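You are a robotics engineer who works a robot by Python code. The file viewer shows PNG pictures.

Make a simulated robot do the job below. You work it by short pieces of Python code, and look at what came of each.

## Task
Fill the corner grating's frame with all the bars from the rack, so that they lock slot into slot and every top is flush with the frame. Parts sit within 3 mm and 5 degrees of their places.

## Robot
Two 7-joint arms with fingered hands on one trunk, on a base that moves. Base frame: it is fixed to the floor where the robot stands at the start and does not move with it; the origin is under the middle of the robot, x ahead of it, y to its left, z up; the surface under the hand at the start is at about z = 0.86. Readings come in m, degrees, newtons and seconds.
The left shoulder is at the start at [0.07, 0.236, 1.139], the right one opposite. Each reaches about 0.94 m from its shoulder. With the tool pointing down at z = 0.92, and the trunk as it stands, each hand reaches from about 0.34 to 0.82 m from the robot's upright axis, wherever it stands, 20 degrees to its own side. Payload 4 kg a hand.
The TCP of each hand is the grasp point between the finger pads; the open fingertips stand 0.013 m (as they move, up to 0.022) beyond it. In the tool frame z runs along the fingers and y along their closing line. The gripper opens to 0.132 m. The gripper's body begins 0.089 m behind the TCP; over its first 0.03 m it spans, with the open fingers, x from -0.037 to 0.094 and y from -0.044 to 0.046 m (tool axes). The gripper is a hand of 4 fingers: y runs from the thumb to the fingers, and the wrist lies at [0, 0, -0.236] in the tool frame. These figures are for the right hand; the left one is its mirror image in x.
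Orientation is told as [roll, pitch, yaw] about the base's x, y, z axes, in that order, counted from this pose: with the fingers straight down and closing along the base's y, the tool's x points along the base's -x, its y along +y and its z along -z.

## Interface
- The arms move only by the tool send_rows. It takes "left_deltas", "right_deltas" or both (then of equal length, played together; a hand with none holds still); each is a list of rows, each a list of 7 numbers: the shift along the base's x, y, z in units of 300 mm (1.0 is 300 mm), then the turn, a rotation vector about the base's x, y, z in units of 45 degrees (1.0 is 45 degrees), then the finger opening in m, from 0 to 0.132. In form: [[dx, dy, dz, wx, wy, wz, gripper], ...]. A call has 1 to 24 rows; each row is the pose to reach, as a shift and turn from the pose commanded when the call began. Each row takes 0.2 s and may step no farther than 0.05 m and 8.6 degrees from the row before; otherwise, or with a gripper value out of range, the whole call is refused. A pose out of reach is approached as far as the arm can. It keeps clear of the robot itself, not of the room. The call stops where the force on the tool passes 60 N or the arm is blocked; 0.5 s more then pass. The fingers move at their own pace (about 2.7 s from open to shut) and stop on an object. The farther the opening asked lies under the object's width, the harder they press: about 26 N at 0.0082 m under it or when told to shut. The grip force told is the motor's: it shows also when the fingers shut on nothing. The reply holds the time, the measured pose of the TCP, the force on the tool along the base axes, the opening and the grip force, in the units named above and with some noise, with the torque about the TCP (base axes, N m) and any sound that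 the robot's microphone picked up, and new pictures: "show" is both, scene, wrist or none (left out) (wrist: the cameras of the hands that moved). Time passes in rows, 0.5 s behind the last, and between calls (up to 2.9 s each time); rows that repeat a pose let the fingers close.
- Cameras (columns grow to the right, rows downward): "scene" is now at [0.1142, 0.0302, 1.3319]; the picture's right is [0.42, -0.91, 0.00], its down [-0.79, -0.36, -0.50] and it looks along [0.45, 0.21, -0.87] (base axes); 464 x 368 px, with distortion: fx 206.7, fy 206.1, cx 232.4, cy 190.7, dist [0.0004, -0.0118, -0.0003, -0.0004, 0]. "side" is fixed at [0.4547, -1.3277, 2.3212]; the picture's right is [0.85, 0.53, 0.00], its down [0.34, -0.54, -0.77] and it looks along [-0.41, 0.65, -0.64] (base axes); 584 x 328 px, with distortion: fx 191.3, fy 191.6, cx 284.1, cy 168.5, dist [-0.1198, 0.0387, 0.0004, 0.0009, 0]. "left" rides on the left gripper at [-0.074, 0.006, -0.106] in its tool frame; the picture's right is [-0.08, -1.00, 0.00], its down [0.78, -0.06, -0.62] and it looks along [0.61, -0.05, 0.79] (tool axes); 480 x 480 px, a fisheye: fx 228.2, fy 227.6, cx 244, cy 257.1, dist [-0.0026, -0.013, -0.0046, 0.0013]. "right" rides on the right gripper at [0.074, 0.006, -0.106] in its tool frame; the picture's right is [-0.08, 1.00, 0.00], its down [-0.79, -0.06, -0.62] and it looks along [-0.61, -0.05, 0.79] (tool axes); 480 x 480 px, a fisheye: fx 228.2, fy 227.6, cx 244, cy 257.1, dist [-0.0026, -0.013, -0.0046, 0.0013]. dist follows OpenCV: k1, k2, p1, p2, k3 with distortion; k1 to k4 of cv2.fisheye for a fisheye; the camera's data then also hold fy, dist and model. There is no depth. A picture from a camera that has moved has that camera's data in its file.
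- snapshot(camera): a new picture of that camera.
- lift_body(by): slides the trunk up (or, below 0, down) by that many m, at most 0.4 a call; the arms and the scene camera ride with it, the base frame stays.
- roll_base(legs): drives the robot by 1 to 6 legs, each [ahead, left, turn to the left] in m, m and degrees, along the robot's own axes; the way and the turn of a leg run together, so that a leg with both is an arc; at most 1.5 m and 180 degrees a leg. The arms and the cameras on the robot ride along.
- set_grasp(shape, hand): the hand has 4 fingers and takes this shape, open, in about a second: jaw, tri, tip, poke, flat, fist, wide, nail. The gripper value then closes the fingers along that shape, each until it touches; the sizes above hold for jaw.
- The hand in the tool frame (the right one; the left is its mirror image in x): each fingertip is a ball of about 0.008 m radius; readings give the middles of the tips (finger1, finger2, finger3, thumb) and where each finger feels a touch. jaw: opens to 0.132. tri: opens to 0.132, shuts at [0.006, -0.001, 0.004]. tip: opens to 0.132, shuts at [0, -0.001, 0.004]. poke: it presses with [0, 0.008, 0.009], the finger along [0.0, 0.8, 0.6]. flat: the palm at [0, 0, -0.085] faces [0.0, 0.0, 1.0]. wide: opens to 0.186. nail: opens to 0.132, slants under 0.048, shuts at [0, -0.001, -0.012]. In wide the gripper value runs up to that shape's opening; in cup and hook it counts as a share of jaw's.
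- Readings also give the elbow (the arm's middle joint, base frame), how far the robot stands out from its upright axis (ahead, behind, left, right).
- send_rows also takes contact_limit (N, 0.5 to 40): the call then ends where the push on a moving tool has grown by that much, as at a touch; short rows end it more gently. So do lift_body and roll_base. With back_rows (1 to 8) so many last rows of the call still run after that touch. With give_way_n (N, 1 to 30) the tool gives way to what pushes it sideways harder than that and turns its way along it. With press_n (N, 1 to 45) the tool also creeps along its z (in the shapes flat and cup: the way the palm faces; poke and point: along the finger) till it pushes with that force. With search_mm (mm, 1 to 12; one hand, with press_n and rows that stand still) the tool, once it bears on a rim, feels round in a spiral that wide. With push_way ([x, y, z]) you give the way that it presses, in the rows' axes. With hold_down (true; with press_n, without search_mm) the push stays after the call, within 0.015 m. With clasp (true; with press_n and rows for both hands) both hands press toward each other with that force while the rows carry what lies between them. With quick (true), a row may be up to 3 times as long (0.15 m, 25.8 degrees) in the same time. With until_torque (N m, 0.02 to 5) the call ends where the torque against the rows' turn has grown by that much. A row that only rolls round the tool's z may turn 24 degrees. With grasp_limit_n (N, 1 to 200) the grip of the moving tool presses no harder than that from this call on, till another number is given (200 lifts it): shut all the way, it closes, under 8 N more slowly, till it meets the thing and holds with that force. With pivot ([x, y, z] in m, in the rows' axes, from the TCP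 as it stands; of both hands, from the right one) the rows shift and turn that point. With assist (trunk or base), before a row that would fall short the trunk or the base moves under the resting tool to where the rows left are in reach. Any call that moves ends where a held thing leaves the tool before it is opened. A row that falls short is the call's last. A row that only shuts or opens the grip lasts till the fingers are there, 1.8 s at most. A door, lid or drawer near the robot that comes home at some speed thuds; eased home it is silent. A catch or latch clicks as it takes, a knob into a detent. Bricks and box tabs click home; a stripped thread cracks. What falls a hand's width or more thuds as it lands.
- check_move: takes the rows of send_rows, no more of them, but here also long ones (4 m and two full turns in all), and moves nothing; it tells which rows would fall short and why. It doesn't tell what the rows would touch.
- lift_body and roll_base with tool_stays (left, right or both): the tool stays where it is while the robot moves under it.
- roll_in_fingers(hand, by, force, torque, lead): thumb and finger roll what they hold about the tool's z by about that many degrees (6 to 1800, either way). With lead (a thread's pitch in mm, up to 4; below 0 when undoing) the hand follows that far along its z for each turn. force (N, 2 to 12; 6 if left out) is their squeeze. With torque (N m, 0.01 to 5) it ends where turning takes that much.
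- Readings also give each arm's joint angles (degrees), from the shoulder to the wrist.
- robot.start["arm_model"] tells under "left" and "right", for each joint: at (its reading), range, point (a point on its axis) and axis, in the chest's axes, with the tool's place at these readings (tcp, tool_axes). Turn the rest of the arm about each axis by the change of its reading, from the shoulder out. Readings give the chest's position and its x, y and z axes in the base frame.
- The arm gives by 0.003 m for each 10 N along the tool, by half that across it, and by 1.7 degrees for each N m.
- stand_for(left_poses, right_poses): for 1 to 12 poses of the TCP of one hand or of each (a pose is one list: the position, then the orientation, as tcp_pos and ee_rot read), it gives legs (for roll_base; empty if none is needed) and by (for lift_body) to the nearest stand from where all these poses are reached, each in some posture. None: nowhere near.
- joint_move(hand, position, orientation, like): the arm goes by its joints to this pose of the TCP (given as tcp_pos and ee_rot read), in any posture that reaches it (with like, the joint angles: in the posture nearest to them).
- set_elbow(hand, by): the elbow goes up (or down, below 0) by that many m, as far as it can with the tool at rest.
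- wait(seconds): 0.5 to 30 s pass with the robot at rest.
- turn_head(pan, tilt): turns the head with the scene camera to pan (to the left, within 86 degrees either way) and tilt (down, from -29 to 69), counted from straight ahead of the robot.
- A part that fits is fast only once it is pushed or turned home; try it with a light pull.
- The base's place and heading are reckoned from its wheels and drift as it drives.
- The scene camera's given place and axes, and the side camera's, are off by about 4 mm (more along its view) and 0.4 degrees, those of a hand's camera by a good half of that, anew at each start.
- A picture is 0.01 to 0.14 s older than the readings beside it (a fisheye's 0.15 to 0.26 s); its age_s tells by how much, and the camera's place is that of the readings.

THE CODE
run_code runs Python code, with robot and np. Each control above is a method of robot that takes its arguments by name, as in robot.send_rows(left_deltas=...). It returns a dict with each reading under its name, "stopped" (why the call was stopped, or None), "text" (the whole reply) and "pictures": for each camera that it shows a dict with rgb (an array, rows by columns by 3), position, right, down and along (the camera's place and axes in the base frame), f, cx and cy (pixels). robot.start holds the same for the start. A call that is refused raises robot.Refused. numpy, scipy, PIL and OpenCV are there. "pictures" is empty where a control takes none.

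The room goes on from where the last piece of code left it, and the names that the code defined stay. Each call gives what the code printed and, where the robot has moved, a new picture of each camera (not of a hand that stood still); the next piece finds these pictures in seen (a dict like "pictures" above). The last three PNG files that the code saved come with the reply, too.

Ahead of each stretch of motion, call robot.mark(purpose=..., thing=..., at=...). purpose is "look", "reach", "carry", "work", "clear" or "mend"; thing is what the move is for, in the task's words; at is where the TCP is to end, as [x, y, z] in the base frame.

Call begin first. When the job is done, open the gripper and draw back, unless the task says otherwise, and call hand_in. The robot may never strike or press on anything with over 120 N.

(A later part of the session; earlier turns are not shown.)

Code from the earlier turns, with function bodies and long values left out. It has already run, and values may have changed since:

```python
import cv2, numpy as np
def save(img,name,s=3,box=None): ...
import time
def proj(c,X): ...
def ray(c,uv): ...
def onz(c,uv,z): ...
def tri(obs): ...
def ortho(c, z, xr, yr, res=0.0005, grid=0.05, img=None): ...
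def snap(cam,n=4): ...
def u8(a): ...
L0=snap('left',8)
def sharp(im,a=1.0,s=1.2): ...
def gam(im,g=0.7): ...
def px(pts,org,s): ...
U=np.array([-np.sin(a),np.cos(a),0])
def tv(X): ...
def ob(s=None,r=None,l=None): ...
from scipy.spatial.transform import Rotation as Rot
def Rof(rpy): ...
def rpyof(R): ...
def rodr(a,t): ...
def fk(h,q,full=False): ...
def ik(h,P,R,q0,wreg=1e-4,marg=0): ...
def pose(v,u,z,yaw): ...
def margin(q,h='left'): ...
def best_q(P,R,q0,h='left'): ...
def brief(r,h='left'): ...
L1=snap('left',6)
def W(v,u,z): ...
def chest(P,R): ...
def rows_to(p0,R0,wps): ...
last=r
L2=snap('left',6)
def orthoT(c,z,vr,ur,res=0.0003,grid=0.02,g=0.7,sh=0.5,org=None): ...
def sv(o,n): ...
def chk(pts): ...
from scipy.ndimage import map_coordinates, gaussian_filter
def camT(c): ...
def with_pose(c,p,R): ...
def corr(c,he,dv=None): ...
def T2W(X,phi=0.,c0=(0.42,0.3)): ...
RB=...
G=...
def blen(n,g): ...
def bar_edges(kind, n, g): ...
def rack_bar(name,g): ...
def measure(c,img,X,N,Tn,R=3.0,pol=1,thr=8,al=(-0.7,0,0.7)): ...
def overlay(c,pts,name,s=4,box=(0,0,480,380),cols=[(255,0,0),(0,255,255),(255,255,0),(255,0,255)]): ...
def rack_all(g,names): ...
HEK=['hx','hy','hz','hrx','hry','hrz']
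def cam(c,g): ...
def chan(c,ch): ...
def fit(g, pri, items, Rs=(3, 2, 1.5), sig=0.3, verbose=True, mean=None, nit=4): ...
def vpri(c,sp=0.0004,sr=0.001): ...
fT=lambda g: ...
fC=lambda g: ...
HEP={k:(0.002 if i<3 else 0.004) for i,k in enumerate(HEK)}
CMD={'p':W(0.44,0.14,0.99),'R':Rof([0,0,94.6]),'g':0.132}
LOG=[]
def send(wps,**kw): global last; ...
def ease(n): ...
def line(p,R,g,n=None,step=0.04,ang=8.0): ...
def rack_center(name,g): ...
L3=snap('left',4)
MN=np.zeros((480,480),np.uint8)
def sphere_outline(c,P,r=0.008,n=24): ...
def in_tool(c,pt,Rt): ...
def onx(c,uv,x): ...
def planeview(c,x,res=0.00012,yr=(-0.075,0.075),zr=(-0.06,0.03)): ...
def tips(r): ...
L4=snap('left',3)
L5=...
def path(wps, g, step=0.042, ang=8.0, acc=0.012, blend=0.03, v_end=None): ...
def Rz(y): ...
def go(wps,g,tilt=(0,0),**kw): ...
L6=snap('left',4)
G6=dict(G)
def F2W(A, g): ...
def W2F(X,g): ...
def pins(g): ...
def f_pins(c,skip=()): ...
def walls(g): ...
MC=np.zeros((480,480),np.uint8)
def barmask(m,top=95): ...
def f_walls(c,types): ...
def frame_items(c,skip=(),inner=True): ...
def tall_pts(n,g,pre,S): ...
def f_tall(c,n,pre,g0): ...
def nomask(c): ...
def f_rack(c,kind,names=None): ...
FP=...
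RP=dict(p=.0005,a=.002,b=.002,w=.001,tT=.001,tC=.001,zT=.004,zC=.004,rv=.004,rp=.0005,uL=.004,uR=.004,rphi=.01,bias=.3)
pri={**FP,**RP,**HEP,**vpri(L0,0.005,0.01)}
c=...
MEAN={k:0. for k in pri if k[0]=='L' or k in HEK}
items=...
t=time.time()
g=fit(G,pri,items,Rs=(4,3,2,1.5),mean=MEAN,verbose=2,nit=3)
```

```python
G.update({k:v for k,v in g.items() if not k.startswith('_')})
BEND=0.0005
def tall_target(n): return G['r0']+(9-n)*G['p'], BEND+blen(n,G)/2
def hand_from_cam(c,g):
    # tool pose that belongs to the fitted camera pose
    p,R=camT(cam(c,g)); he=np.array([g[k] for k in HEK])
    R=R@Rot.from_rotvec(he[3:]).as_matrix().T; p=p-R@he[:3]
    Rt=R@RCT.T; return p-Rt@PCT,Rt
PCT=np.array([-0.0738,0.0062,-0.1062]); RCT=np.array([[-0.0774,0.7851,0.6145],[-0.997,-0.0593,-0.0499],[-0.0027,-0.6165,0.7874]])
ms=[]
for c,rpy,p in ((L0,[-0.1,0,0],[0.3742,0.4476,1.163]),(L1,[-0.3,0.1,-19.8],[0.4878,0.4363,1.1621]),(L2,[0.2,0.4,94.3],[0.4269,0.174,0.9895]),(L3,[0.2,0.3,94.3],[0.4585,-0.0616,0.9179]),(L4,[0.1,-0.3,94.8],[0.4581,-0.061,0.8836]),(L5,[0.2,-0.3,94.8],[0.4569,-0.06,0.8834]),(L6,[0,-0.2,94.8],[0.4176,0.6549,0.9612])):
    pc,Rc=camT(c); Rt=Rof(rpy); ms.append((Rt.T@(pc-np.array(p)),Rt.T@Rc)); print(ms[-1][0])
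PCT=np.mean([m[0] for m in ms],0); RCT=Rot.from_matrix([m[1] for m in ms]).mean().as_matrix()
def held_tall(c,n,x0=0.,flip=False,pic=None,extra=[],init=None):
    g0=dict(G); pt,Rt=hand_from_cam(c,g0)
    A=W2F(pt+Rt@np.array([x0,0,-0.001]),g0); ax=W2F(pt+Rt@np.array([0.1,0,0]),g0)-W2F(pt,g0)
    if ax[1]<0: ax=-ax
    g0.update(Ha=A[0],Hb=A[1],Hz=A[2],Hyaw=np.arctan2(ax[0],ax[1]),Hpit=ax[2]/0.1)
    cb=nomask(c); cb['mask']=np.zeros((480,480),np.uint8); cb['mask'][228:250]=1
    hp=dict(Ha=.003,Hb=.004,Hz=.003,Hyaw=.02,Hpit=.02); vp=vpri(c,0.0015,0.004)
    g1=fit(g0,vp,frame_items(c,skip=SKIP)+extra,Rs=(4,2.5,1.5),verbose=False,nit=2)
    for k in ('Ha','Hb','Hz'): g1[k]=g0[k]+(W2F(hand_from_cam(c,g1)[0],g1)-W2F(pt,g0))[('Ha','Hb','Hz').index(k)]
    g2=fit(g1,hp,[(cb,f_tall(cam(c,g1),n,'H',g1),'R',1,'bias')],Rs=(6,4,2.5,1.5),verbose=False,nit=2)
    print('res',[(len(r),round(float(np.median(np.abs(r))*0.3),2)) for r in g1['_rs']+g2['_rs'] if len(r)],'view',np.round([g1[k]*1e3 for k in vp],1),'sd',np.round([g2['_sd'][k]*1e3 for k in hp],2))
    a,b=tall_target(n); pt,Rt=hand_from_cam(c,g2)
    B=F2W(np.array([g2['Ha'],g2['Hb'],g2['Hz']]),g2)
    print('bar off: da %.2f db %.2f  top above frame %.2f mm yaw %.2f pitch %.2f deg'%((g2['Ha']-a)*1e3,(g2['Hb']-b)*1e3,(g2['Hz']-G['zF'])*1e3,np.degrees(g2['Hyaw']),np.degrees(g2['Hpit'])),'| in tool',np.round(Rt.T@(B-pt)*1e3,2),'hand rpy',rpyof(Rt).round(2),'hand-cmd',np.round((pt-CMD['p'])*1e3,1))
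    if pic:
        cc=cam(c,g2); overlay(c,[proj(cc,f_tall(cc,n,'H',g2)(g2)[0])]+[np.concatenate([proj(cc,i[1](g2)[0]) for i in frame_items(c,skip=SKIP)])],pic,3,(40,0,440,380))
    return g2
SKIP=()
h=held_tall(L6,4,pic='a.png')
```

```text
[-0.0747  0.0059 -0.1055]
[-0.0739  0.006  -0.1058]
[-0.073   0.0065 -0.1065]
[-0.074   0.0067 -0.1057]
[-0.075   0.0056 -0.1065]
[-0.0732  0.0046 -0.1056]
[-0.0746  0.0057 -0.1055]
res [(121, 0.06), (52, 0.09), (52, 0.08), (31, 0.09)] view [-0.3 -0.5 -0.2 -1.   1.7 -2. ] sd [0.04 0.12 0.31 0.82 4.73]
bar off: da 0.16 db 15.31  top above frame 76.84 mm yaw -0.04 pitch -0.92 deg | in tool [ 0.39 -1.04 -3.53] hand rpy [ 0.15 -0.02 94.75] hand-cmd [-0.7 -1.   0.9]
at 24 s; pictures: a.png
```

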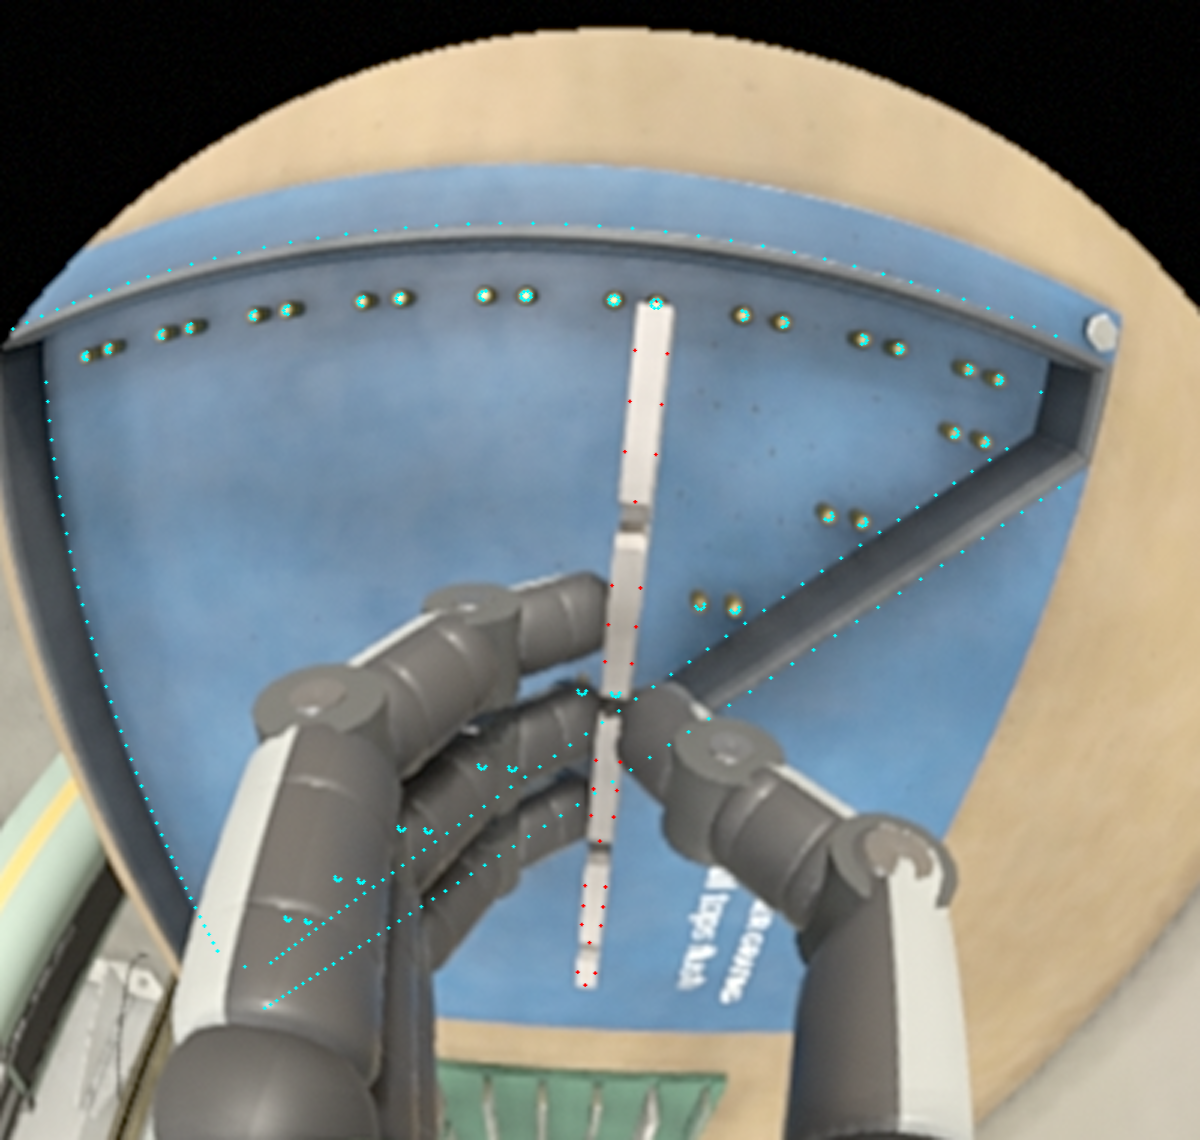

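```python
def bar_in_tool_pts(n,g,x,y,z,yaw,pit,sgn,E):
    L=blen(n,g); s=sgn*(E[:,0]-L/2); q=E[:,1]
    return np.stack([x+s*np.cos(yaw)-q*np.sin(yaw),y+s*np.sin(yaw)+q*np.cos(yaw),z+s*pit],1)
def toolcam(c):
    d=corr(with_pose(c,PCT,RCT),np.array([G[k] for k in HEK])); d.pop('mask',None); return d
def strip(c,z=-0.0015,xr=(-0.13,0.19),res=0.0002,yw=0.012):
    ct=toolcam(c); xs=np.arange(xr[0],xr[1],res); ys=np.arange(yw,-yw,-res); Xx,Yy=np.meshgrid(xs,ys)
    uv=proj(ct,np.stack([Xx,Yy,np.full_like(Xx,z)],-1)).astype(np.float32)
    o=u8(cv2.remap(sharp(c['rgb'],0.5).astype(np.float32),uv[...,0],uv[...,1],cv2.INTER_CUBIC)).copy()
    for x in np.arange(np.ceil(xr[0]/0.02)*0.02,xr[1],0.02):
        q=int(round((x-xr[0])/res)); cv2.line(o,(q,0),(q,12),(255,0,0),1); cv2.putText(o,'%d'%round(x*1000),(q+2,14),0,0.45,(255,0,0),1)
    return o
sv(np.concatenate([strip(c,xr=(-0.09,0.09),res=0.00012) for c in (L4,L5,L6)],0),'a.png')
for c in (L4,L5):
    pt,Rt=hand_from_cam(c,G); print(Rt.T@(rack_center('T4',G)-pt)*1e3, Rt.T@U, rpyof(Rt))
```

```text
[ 0.6219 -0.4871 -1.2171] [-1.     -0.0045  0.0055] [ 0.1623 -0.3147 94.8566]
[ 1.0321 -1.2231 -1.6985] [-1.     -0.0022  0.0047] [ 0.1508 -0.2673 94.7264]
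at 24 s; pictures: a.png
```

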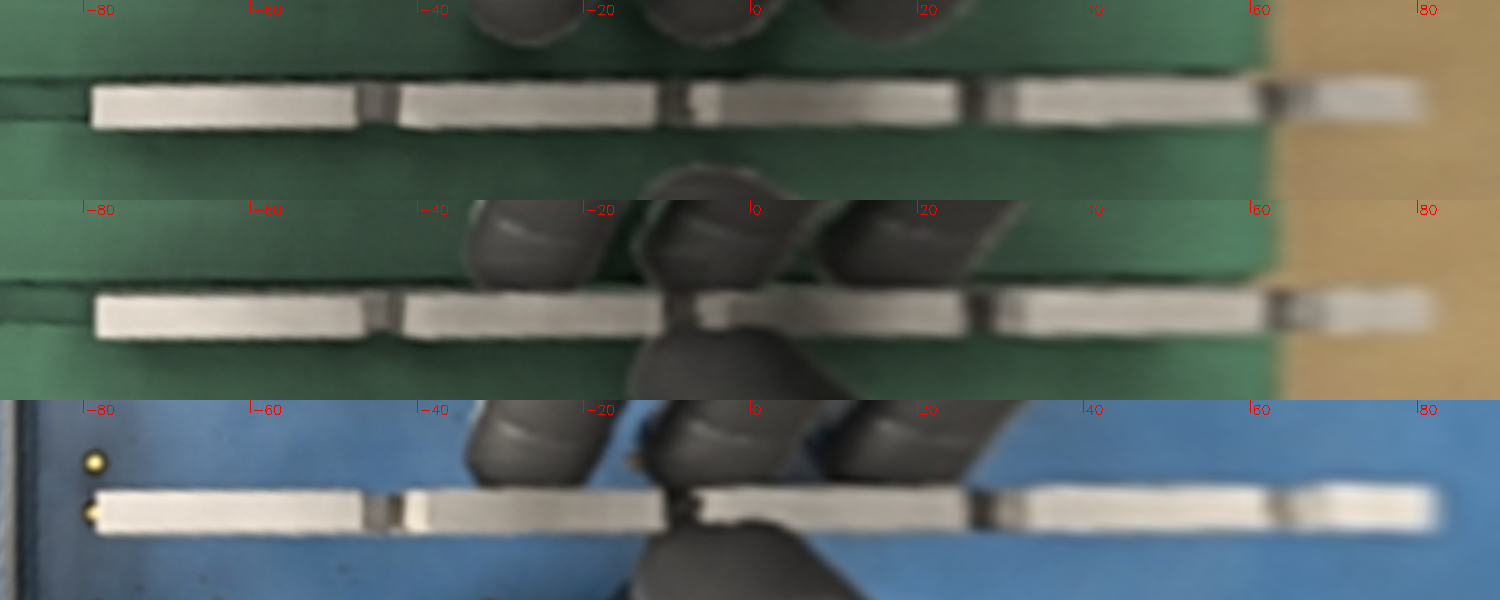

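```python
def held_tall(c,n,grip,pic=None,extra=[],skip=()):
    # grip: (middle of the top in the tool frame, bar axis in the tool frame)
    g0=dict(G); vp=vpri(c,0.0015,0.004)
    g1=fit(g0,vp,frame_items(c,skip=skip)+extra,Rs=(4,2.5,1.5),verbose=False,nit=2)
    pt,Rt=hand_from_cam(c,g1)
    A=W2F(pt+Rt@grip[0],g1); ax=W2F(pt+Rt@(grip[0]+grip[1]),g1)-A
    if ax[1]<0: ax=-ax
    g1.update(Ha=A[0],Hb=A[1],Hz=A[2],Hyaw=np.arctan2(ax[0],ax[1]),Hpit=ax[2])
    cb=nomask(c); cb['mask']=np.zeros((480,480),np.uint8); cb['mask'][228:250]=1
    hp=dict(Ha=.002,Hb=.002,Hz=.0001,Hyaw=.01,Hpit=.0005)
    g2=fit(g1,hp,[(cb,f_tall(cam(c,g1),n,'H',g1),'R',1,'bias')],Rs=(4,2.5,1.5),verbose=False,nit=2)
    print('res',[(len(r),round(float(np.median(np.abs(r))*0.3),2)) for r in g1['_rs']+g2['_rs'] if len(r)],'view',np.round([g1[k]*1e3 for k in vp],1),'slip',np.round([(g2[k]-g1[k])*1e3 for k in hp],2))
    a,b=tall_target(n)
    g2['off']=(g2['Ha']-a,g2['Hb']-b,g2['Hz']-G['zF'],g2['Hyaw'],g2['Hpit']); g2['pt'],g2['Rt']=pt,Rt
    print('bar off: da %.2f db %.2f  top above frame %.2f mm yaw %.2f pitch %.2f deg'%(*(np.array(g2['off'][:3])*1e3),*np.degrees(g2['off'][3:])),'hand rpy',rpyof(Rt).round(2),'hand-cmd',np.round((pt-CMD['p'])*1e3,1))
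    if pic:
        cc=cam(c,g2); overlay(c,[proj(cc,f_tall(cc,n,'H',g2)(g2)[0])]+[np.concatenate([proj(cc,i[1](g2)[0]) for i in frame_items(c,skip=skip)+extra])],pic,2.5,(40,0,440,380))
    return g2
def corrected(h,height,roll0=None):
    # commanded pose that puts the held bar on its place, its top 'height' above the frame's
    da,db,dz,yaw,pit=h['off']
    B=F2W(np.array([h['Ha'],h['Hb'],h['Hz']]),h)
    ea=F2W(np.array([1.,0,0]),G)-F2W(np.zeros(3),G); eb=F2W(np.array([0,1.,0]),G)-F2W(np.zeros(3),G); ez=np.array([0,0,1.])
    ax=np.sin(yaw)*ea+np.cos(yaw)*eb+pit*ez; ax/=np.linalg.norm(ax); w=np.cross(ax,eb)
    if roll0 is not None:   # keep the bar upright: tool y as level as it was at the grasp
        w=w+h['Rt'][:,0]*(roll0-h['Rt'][2,1])*np.sign(h['Rt'][2,2])
    dR=Rot.from_rotvec(w).as_matrix()
    Bn=B-da*ea-db*eb+(height-dz)*ez
    pn=Bn+dR@(h['pt']-B)
    return CMD['p']+(pn-h['pt']),dR@CMD['R']
pt,Rt=hand_from_cam(L5,G); GRIP=(Rt.T@(rack_center('T4',G)-pt),Rt.T@U); ROLL0=Rt[2,1]
h=held_tall(L6,4,GRIP)
p,R=corrected(h,0.035,ROLL0); print(p,rpyof(R),ROLL0,h['Rt'][2,1])
r=send(line(p,R,0.0,n=4)); brief(r)
L7=snap('left',3); L7['id']='L7'; L7['mask']=barmask(MC)
h=held_tall(L7,4,GRIP,pic='a.png')
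```

```text
res [(121, 0.06), (52, 0.09), (52, 0.08), (30, 0.12)] view [-0.3 -0.5 -0.2 -1.   1.7 -2. ] slip [-0.09  0.22  0.01 -2.36 -0.04]
bar off: da 0.26 db 16.17  top above frame 75.01 mm yaw -0.10 pitch 0.24 deg hand rpy [ 0.15 -0.02 94.75] hand-cmd [-0.7 -1.   0.9]
[0.4162 0.6717 0.92  ] [ 0.0041 -0.2411 94.8958] 0.0026315236811062254 0.002540837099350728
t 25.1 stopped None pos [0.417, 0.6726, 0.9183] rot [0.0, -0.2, 94.8] F [-0.1, 0.3, -2.0] T [0.01, 0.0, 0.01] w 0.0013 gf 25.8 q [81.9, 101.2, -124.2, 93.0, -47.8, -0.7, -74.3] chest [-0.0132, 0.1443, 1.4365]
res [(111, 0.09), (49, 0.16), (23, 0.08), (31, 0.19)] view [ 0.  -0.8 -0.9 -1.6  0.7 -2.5] slip [-0.07  0.1   0.03 -2.43 -0.04]
bar off: da 1.39 db -0.17  top above frame 32.94 mm yaw -0.14 pitch 0.24 deg hand rpy [ 0.1  -0.03 94.71] hand-cmd [ 0.6 -0.8 -1.2]
at 25 s; pictures: scene, left, side, a.png
```

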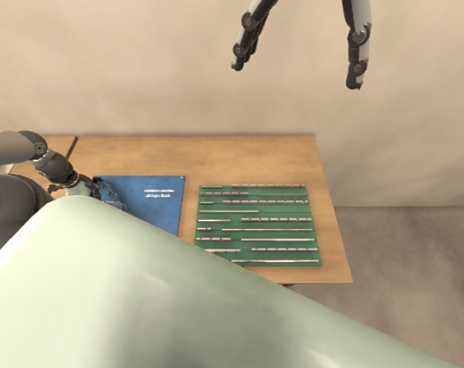

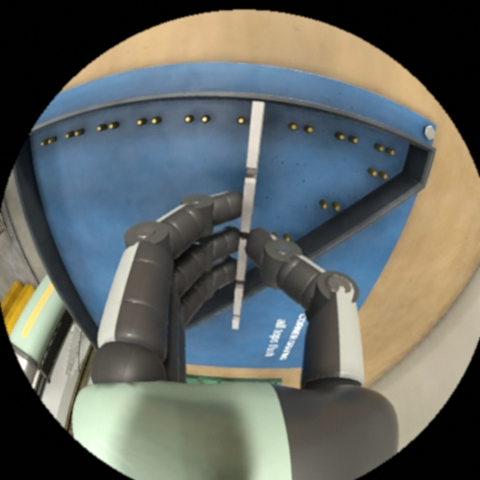

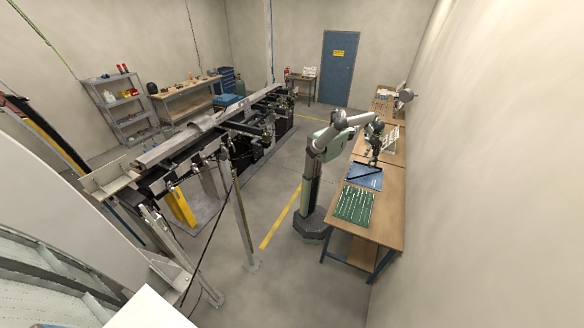

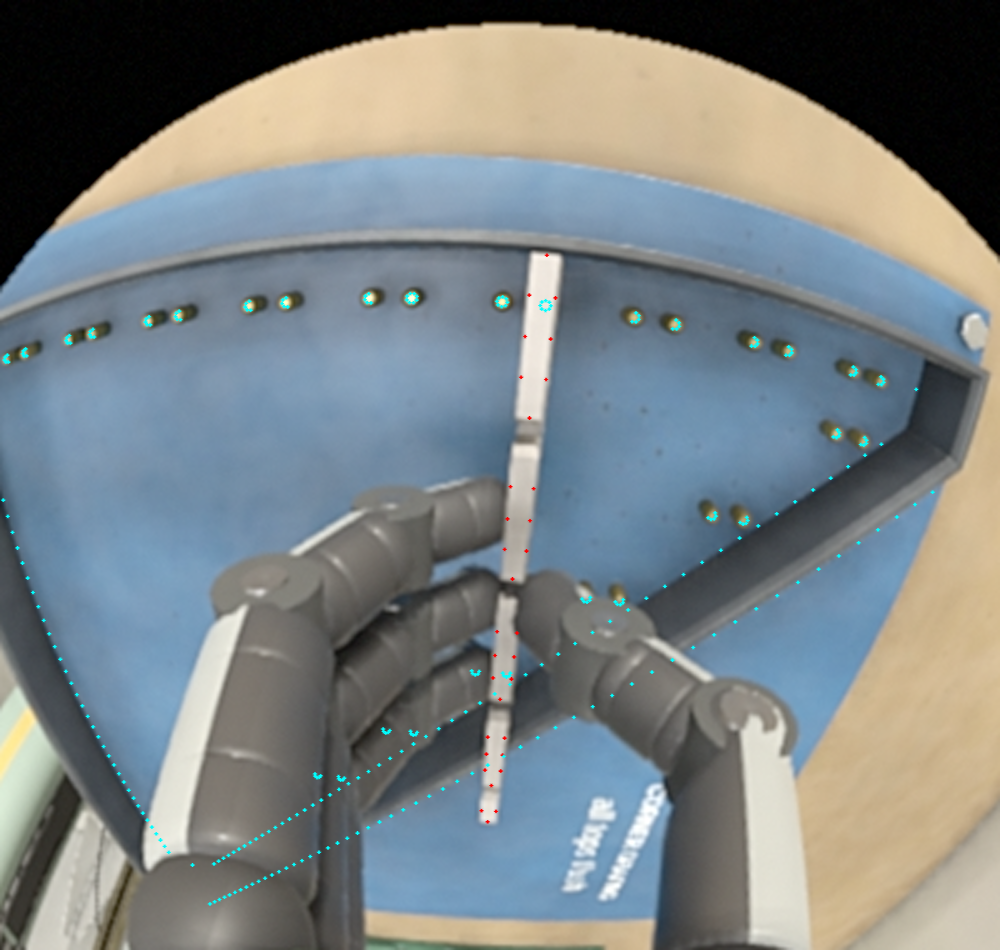

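```python
def descend(h,to,roll0,limit=8,first=0.002,step=0.005,g=0.0,gain=1.0):
    p1,R1=corrected(h,h['off'][2]-first,roll0); p2,_=corrected(h,to,roll0)
    n=int(np.ceil((p1[2]-p2[2])/step))
    rows=[(p1+(p2-p1)*k/n,R1,g) for k in range(n+1)]
    return send(rows,contact_limit=limit)
r=descend(h,-0.001,ROLL0); brief(r); print(r['text'][:200])
L8=snap('left',3); L8['id']='L8'; L8['mask']=barmask(MC)
h=held_tall(L8,4,GRIP,pic='a.png')
```

```text
t 27.4 stopped stopped in row 8 (left hand): the force on the tool changed by as much as was asked; the commanded pose now lies on the row's line, as far along as the tool got pos [0.4146, 0.671, 0.8901] rot [0.2, -0.7, 94.7] F [-0.4, 0.0, -1.0] T [0.1, 0.05, -0.03] w 0.0006 gf 25.8 q [77.5, 96.2, -128.0, 90.2, -39.9, 0.4, -71.4] chest [-0.0125, 0.1442, 1.438]
t: 27.4
left_tcp_pos: [0.4146, 0.671, 0.8901]
left_ee_rot: [0.2, -0.7, 94.7]
left_wrist_force: [-0.4, 0.0, -1.0]
left_ft_torque: [0.1, 0.05, -0.03]
left_grip_width: 0.0006
left_gripper_force: 25.8
lef
res [(98, 0.1), (53, 0.2), (50, 0.1), (28, 0.2)] view [-0.5 -0.3 -0.2 -4.5  0.9 -0.9] slip [ -0.08   0.17  -0.02 -27.12  -0.03]
bar off: da -0.49 db 0.68  top above frame 4.40 mm yaw -1.55 pitch -0.23 deg hand rpy [ 0.16 -0.49 94.71] hand-cmd [ 0.5 -1.   0.2]
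at 27 s; pictures: scene, left, side, a.png
```

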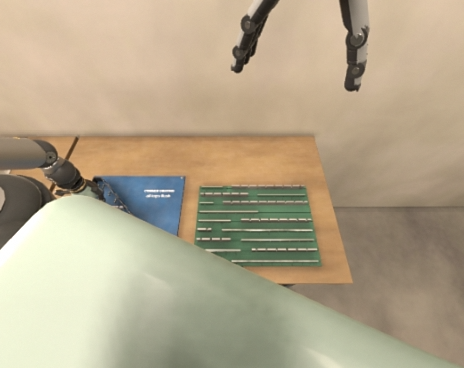

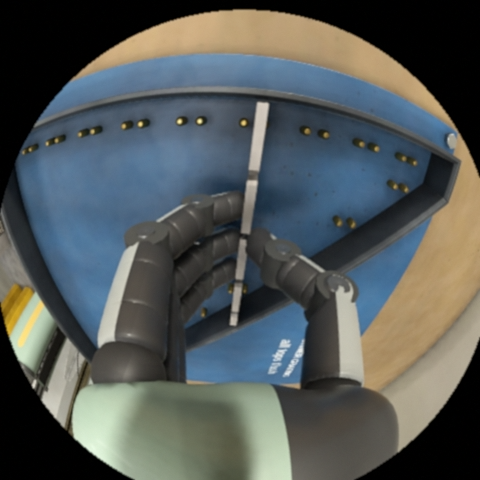

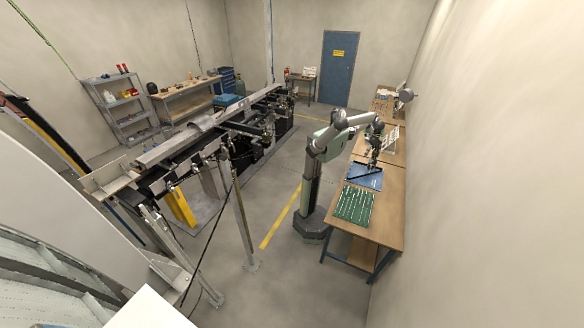

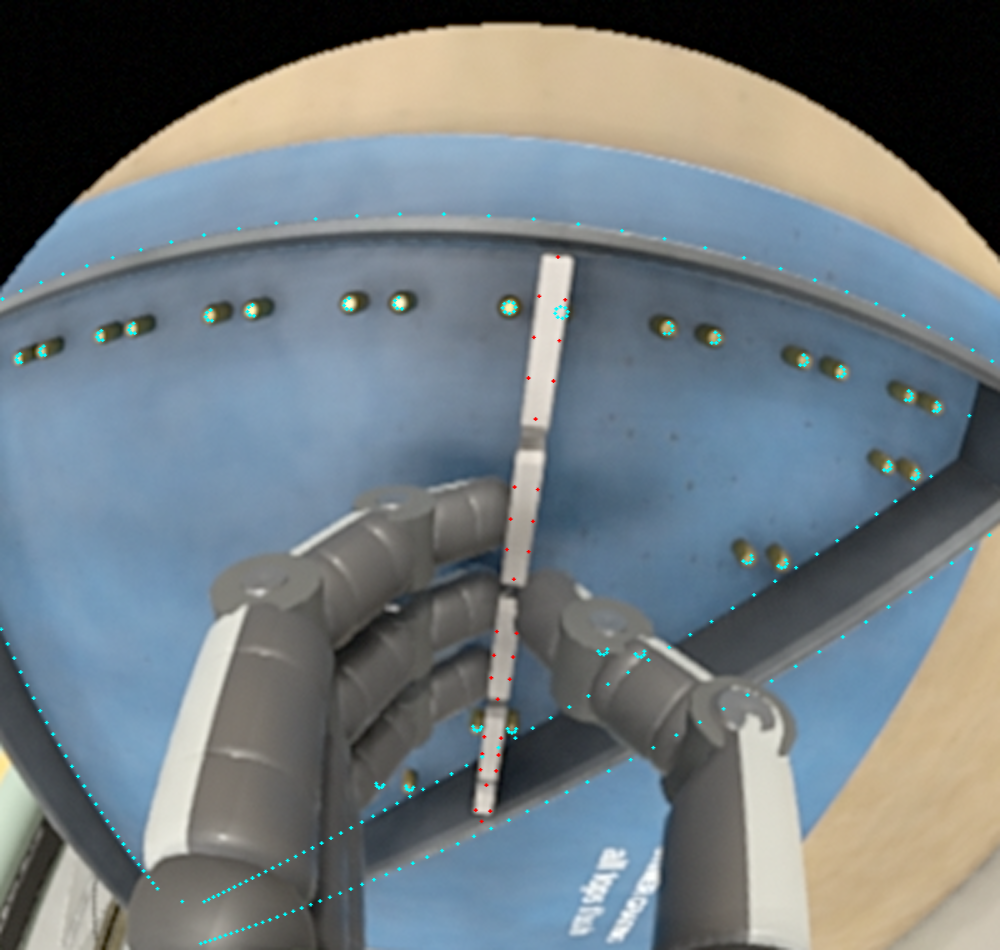

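```python
print(LOG[-1])
L8=snap('left',10); L8['id']='L8'; L8['mask']=barmask(MC)
def crop(c,box,s,g=0.5): return cv2.resize(u8(gam(sharp(c['rgb'],0.5),g))[box[1]:box[3],box[0]:box[2]],None,fx=s,fy=s,interpolation=cv2.INTER_CUBIC)
sv(np.concatenate([crop(L7,(220,85,290,200),8),crop(L8,(220,85,290,200),8),crop(L8,(195,235,265,350),8)],1),'a.png')
sv(np.concatenate([strip(c,xr=(-0.09,0.09),res=0.00012) for c in (L7,L8)],0),'b.png')
```

```text
t: 27.4
left_tcp_pos: [0.4146, 0.671, 0.8901]
left_ee_rot: [0.2, -0.7, 94.7]
left_wrist_force: [-0.4, 0.0, -1.0]
left_ft_torque: [0.1, 0.05, -0.03]
left_grip_width: 0.0006
left_gripper_force: 25.8
left_shape: jaw
left_fingertips: [[-0.023, 0.007, 0.0048], [0.0001, 0.0076, 0.0048], [0.0237, 0.008, 0.0055], [0.0004, -0.0085, 0.0035]]
left_touch: [[-0.0224, 0.0007, 0.0034], [0.0001, 0.0019, 0.0046], [0.0227, 0.0025, 0.0052], [0.0003, -0.0034, 0.0031]]
left_joint angles: [77.5, 96.2, -128.0, 90.2, -39.9, 0.4, -71.4]
left_elbow: [0.2325, 0.6722, 1.4216]
right_tcp_pos: [0.3899, 0.0686, 1.4714]
right_ee_rot: [-0.1, 0.1, -19.9]
right_wrist_force: [0.4, 0.2, -0.3]
right_ft_torque: [-0.01, -0.03, -0.01]
right_grip_width: 0.132
right_gripper_force: 0.0
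right_shape: jaw
right_fingertips: [[0.0231, 0.0734, 0.0049], [0.0, 0.0742, 0.0045], [-0.0229, 0.0744, 0.0053], [-0.0001, -0.0748, 0.0035]]
right_joint angles: [149.8, -2.1, -104.0, 83.6, -83.6, 61.0, 81.3]
right_elbow: [0.1524, -0.1254, 1.7359]
left joints allow a turn about the tool's z of: [100.0, -240.0]
trunk travel left (down, up): [-0.918, 0.022]
robot x, y, heading: [-0.016, 0.1396, -19.9]
stands out: [0.453, 0.288, 0.736, 0.292]
chest position: [-0.0125, 0.1442, 1.438]
chest axes: [[0.9409, -0.3386, -0.0019], [0.3386, 0.9409, -0.0026], [0.0027, 0.0018, 1.0]]
head pan, tilt: [24.5, 60.0]
stopped in row 8 (left hand): the force on the tool changed by as much as was asked; the commanded pose now lies on the row's line, as far along as the tool got
at 27 s; pictures: a.png, b.png
```

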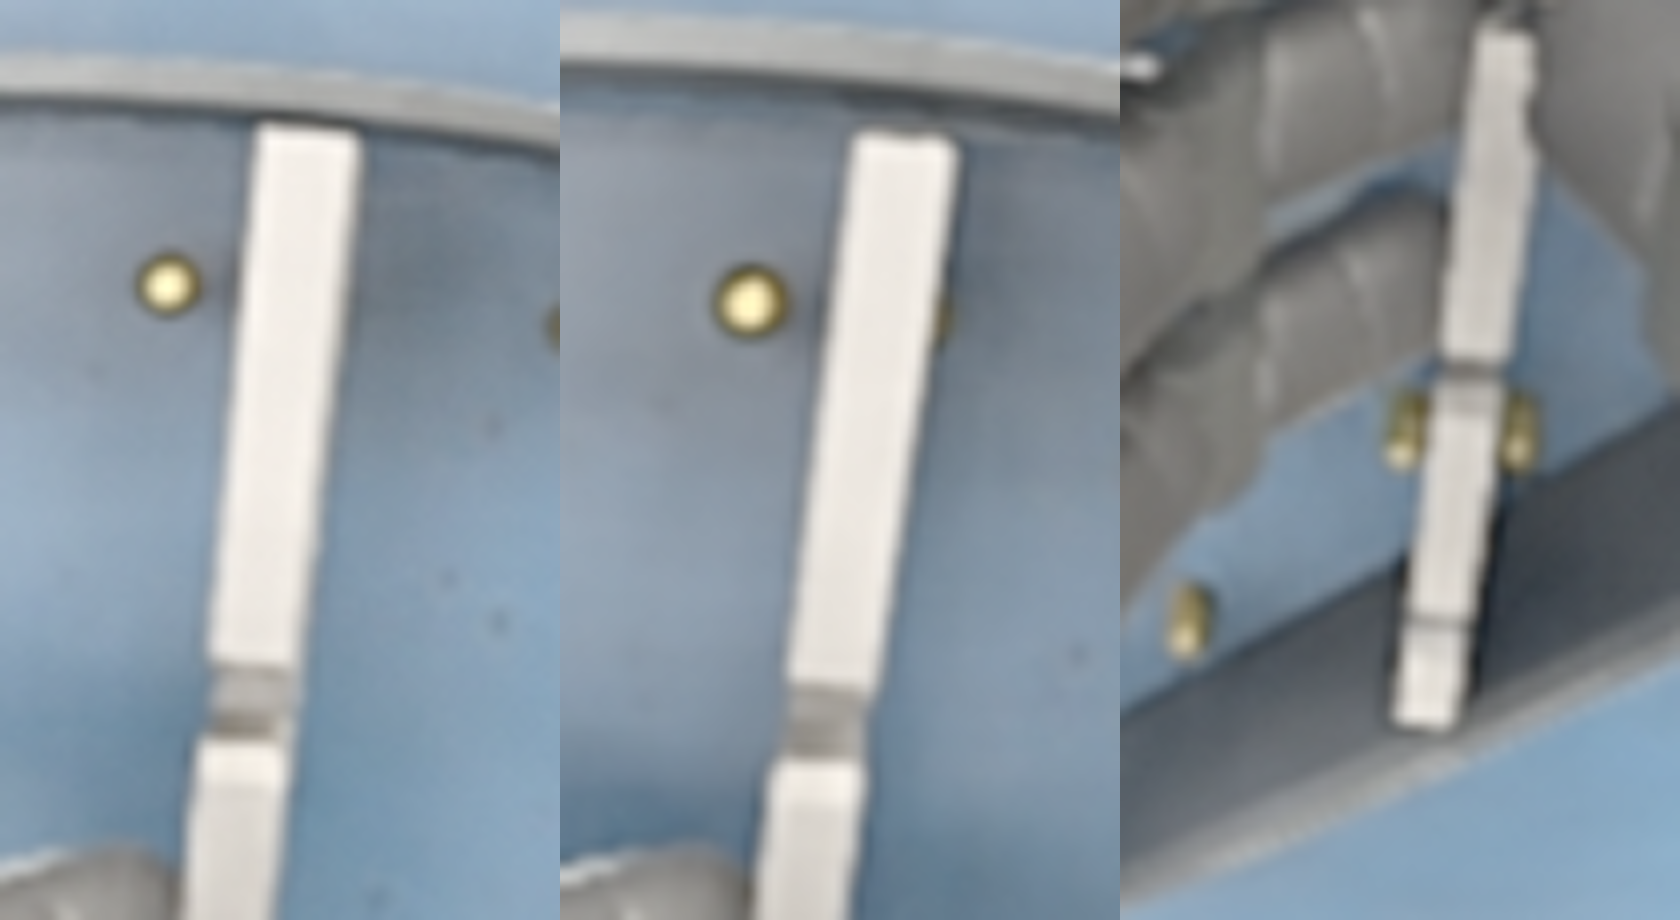

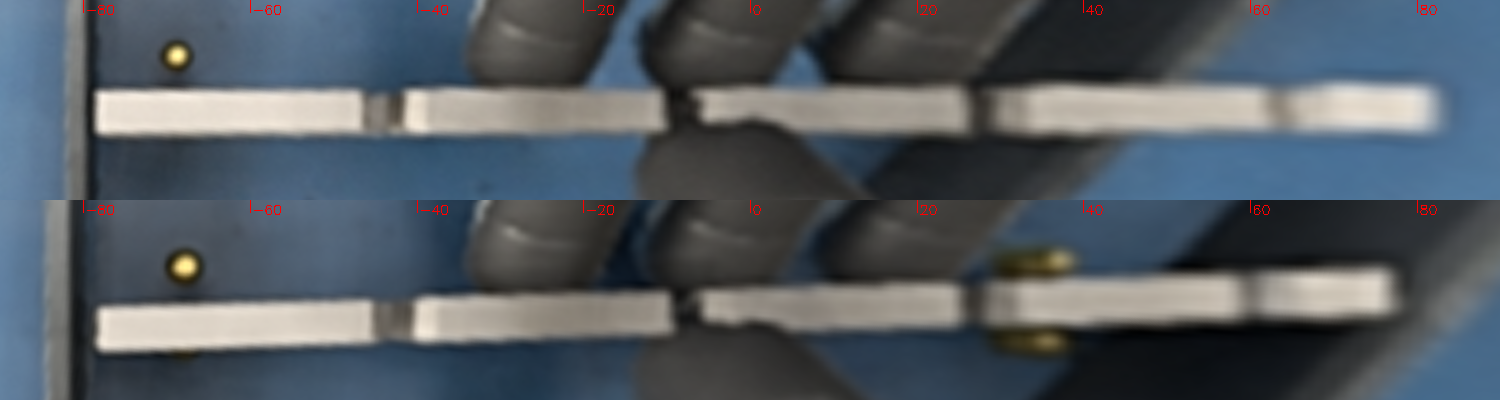

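```python
def prof(c,x0,x1,z=-0.0017):
    ct=toolcam(c); xs=np.linspace(x0,x1,7); ys=np.arange(-0.008,0.006,0.00005); Xx,Yy=np.meshgrid(xs,ys)
    uv=proj(ct,np.stack([Xx,Yy,np.full_like(Xx,z)],-1)); p=map_coordinates(chan(c,'R'),[uv[...,1],uv[...,0]],order=3).mean(1)
    d=np.gradient(gaussian_filter(p,2)); 
    def cen(d):
        w=np.clip(d-0.5*d.max(),0,None); return (w@ys)/w.sum()*1e3
    return cen(d),cen(-d)
for nm,c,xs in (('L4',L4,-0.0455),('L5',L5,-0.0448),('L6',L6,-0.0448),('L7',L7,-0.0448),('L8',L8,-0.0436)):
    a_=np.array(prof(c,xs-0.007,xs-0.004)); b_=np.array(prof(c,xs-0.0005,xs+0.0008)); c_=np.array(prof(c,xs+0.007,xs+0.010))
    print(nm,a_.round(2),b_.round(2),c_.round(2),'floor shift',(b_-(a_*0.6+c_*0.4)).round(2))
print(toolcam(L4)['position'])
sv(np.concatenate([strip(c,xr=(-0.06,-0.03),res=0.00005,yw=0.007) for c in (L4,L5,L6,L7)],0),'b.png')
```

```text
L4 [-3.23  1.87] [-2.43  2.22] [-3.26  2.02] floor shift [0.81 0.29]
L5 [-4.48  0.68] [-3.5   1.32] [-4.47  1.02] floor shift [0.98 0.51]
L6 [-3.95  1.14] [-4.5   0.65] [-4.04  1.4 ] floor shift [-0.51 -0.59]
L7 [-3.91  1.19] [-4.41  0.71] [-4.03  1.5 ] floor shift [-0.45 -0.6 ]
L8 [-5.22 -0.07] [-4.76 -0.23] [-4.98  0.51] floor shift [ 0.36 -0.4 ]
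[-0.0757  0.0047 -0.1068]
at 27 s; pictures: b.png
```

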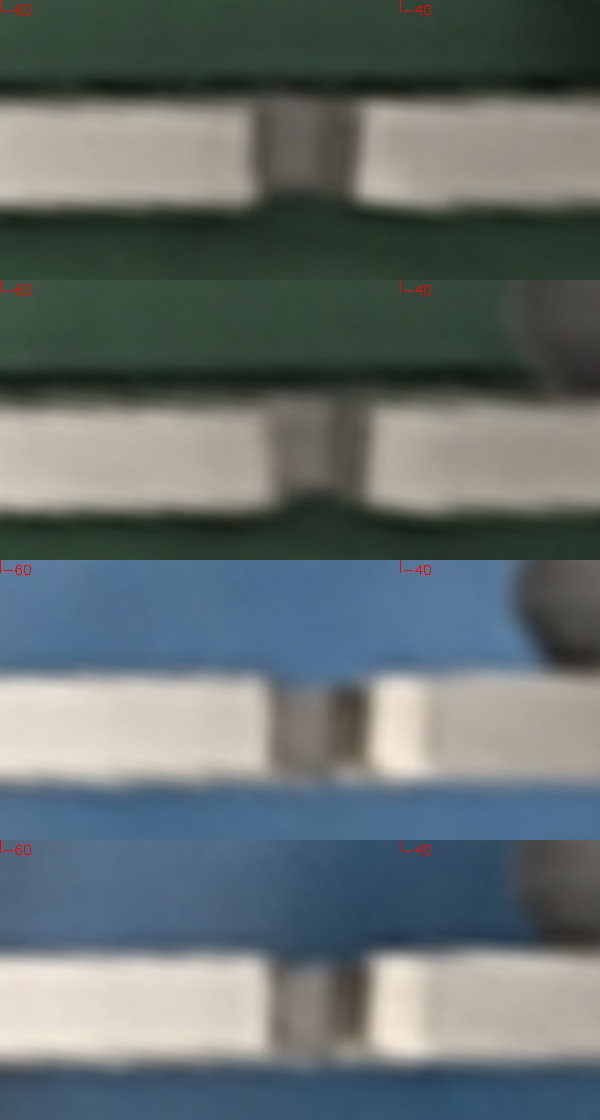

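```python
def send(wps,**kw):
    global last
    rows=rows_to(CMD['p'],CMD['R'],wps)
    r=robot.send_rows(left_deltas=rows,**kw); last=r; LOG.append(r['text'])
    if r['stopped'] is None:
        CMD['p'],CMD['R'],CMD['g']=np.array(wps[-1][0]),wps[-1][1],wps[-1][2]
    else:
        P=[CMD['p']]+[np.array(w[0]) for w in wps]; Rs=[CMD['R']]+[w[1] for w in wps]; m=np.array(r['left_tcp_pos']); best=None
        for i in range(len(P)-1):
            d=P[i+1]-P[i]; t=np.clip((m-P[i])@d/max(d@d,1e-12),0,1); e=np.linalg.norm(P[i]+t*d-m)
            if best is None or e<best[0]: best=(e,P[i]+t*d,Rot.from_rotvec(t*Rot.from_matrix(Rs[i+1]@Rs[i].T).as_rotvec()).as_matrix()@Rs[i])
        CMD['p'],CMD['R']=best[1],best[2]; CMD['g']=wps[-1][2]
    return r
CMD['p']=np.array([0.4148,0.6714,0.8901]); CMD['R']=Rof([0.0,-0.48,95.03])
LEAN=np.sin(np.radians(5.3))
h['off']=(h['off'][0],h['off'][1],h['off'][2],np.radians(-0.1),np.radians(-0.23))
p,R=corrected(h,0.0085,LEAN); print(p,rpyof(R))
robot.mark(purpose='mend',thing='slotted bar with 4 slots (one end landed on a pin)',at=[float(x) for x in p])
r=send(line(p,R,0.0,n=3),contact_limit=10); brief(r); print(r.get('left_touch'),r['left_fingertips'])
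L9=snap('left',6); L9['id']='L9'; L9['mask']=barmask(MC)
h=held_tall(L9,4,GRIP,pic='a.png')
sv(np.concatenate([strip(c,xr=(-0.09,0.09),res=0.00012) for c in (L7,L8,L9)],0),'b.png')
```

```text
[0.4151 0.6721 0.8943] [ 5.1347 -0.2834 95.1401]
t 29.0 stopped None pos [0.4154, 0.6721, 0.895] rot [5.1, 0.0, 95.0] F [0.4, 0.2, -2.1] T [0.0, -0.01, -0.02] w 0.0 gf 26.0 q [77.7, 93.3, -126.7, 86.3, -45.7, 5.0, -71.3] chest [-0.012, 0.1443, 1.438]
[[-0.0235, 0.0018, 0.0054], [0.0003, 0.0019, 0.0048], [0.0232, 0.0015, 0.0046], [0.0006, -0.0026, 0.0037]] [[-0.0226, 0.0068, 0.0058], [0.0001, 0.0076, 0.0048], [0.0232, 0.0077, 0.0048], [0.0004, -0.0085, 0.0035]]
res [(107, 0.1), (51, 0.17), (53, 0.09), (30, 0.13)] view [-1.3  0.1  1.  -4.3 -0.5 -0.9] slip [-0.12 -0.05 -0.03  4.65 -0.09]
bar off: da -0.37 db -0.71  top above frame 8.54 mm yaw 0.50 pitch 0.41 deg hand rpy [ 5.06  0.14 94.92] hand-cmd [-0.1 -1.   0.3]
at 29 s; pictures: scene, left, side, a.png, b.png
```

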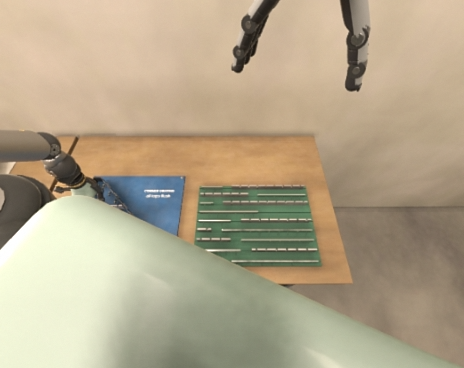

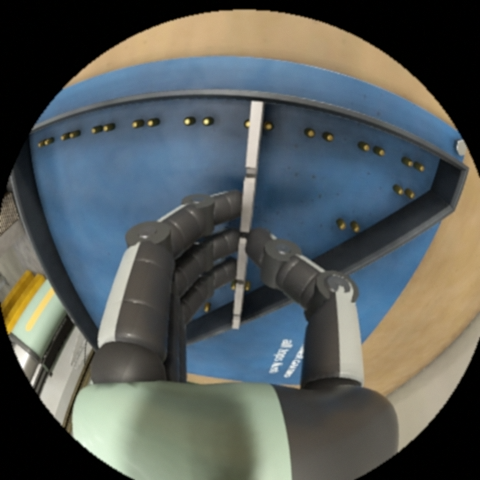

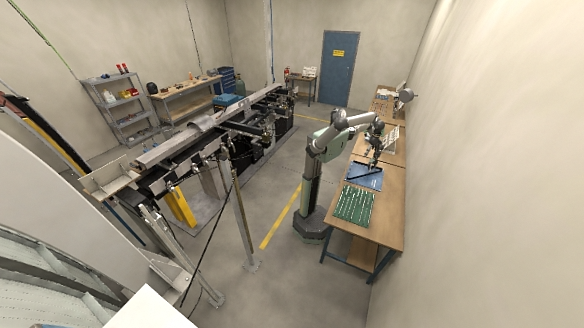

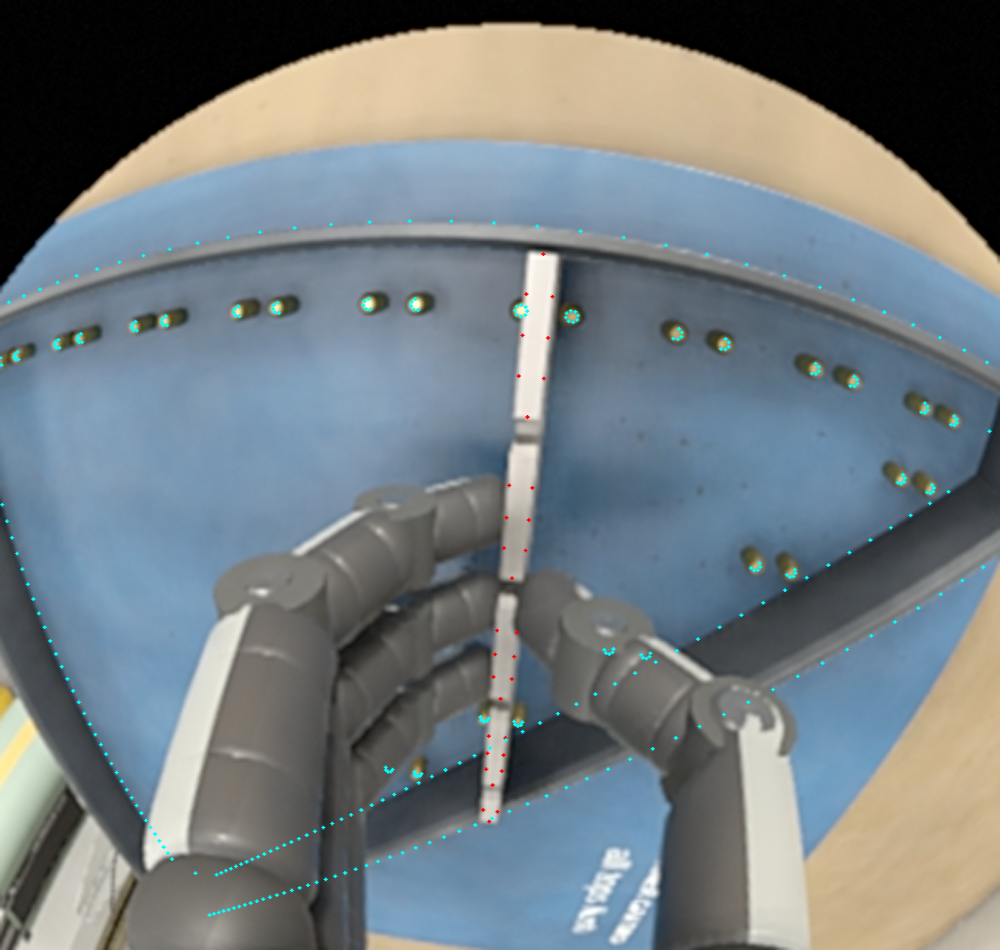

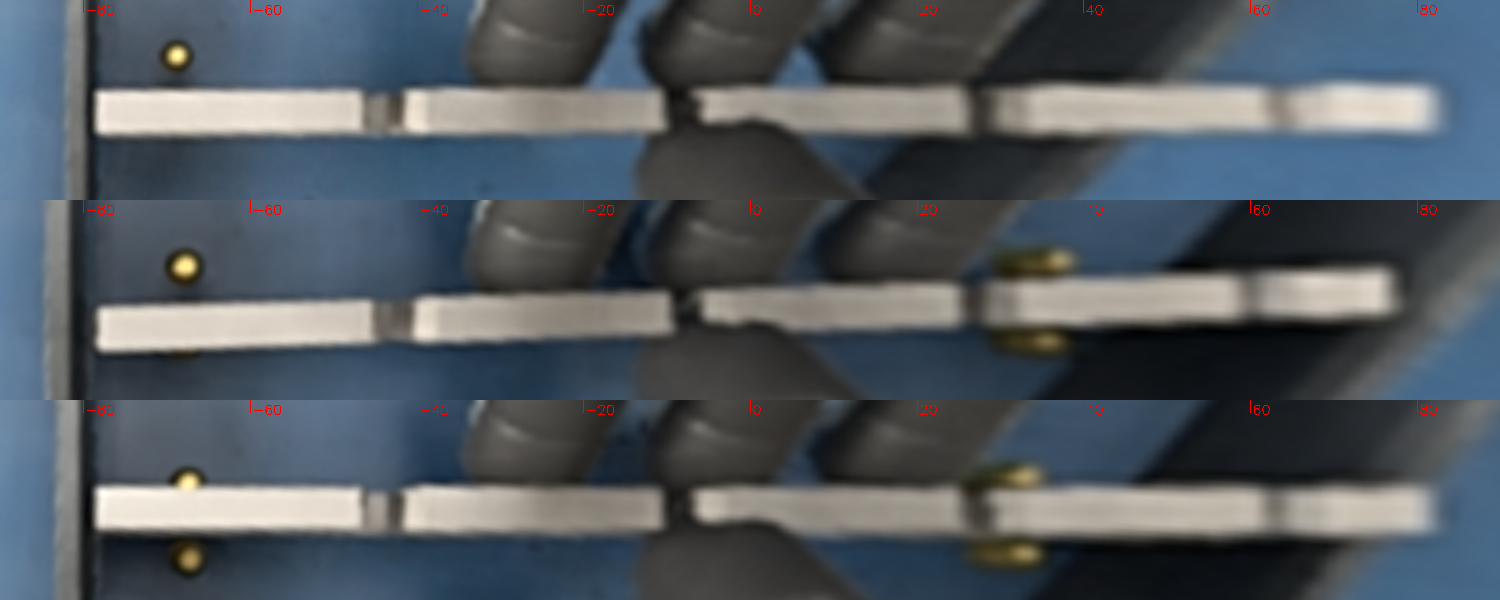

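```python
print(np.array(prof(L9,-0.0453,-0.044))-np.array(prof(L9,-0.052,-0.049)))
robot.mark(purpose='carry',thing='slotted bar with 4 slots',at=[float(CMD['p'][0]),float(CMD['p'][1]),0.886])
r=descend(h,-0.001,LEAN,limit=6,step=0.004); brief(r)
L10=snap('left',4); L10['id']='L10'; L10['mask']=barmask(MC)
h=held_tall(L10,4,GRIP,pic='a.png')
sv(np.concatenate([strip(c,xr=(-0.09,0.09),res=0.00012) for c in (L9,L10)],0),'b.png')
```

```text
[-0.598  -0.6292]
t 30.5 stopped stopped in row 3 (left hand): the force on the tool changed by as much as was asked; the commanded pose now lies on the row's line, as far along as the tool got pos [0.4158, 0.6708, 0.8847] rot [5.5, -0.7, 94.4] F [0.0, 0.7, -1.0] T [-0.04, -0.01, -0.01] w 0.0 gf 25.8 q [76.5, 91.4, -127.5, 85.3, -44.4, 5.0, -70.5] chest [-0.012, 0.1445, 1.438]
res [(110, 0.1), (54, 0.18), (52, 0.09), (30, 0.16)] view [ 0.1 -0.1 -0.  -4.7 -0.1  0.1] slip [-0.09 -0.    0.05  4.14  0.11]
bar off: da -0.20 db 0.61  top above frame 0.23 mm yaw -0.06 pitch -0.26 deg hand rpy [ 5.5  -0.55 94.38] hand-cmd [-0.3 -1.5  1.5]
at 31 s; pictures: scene, left, side, a.png, b.png
```

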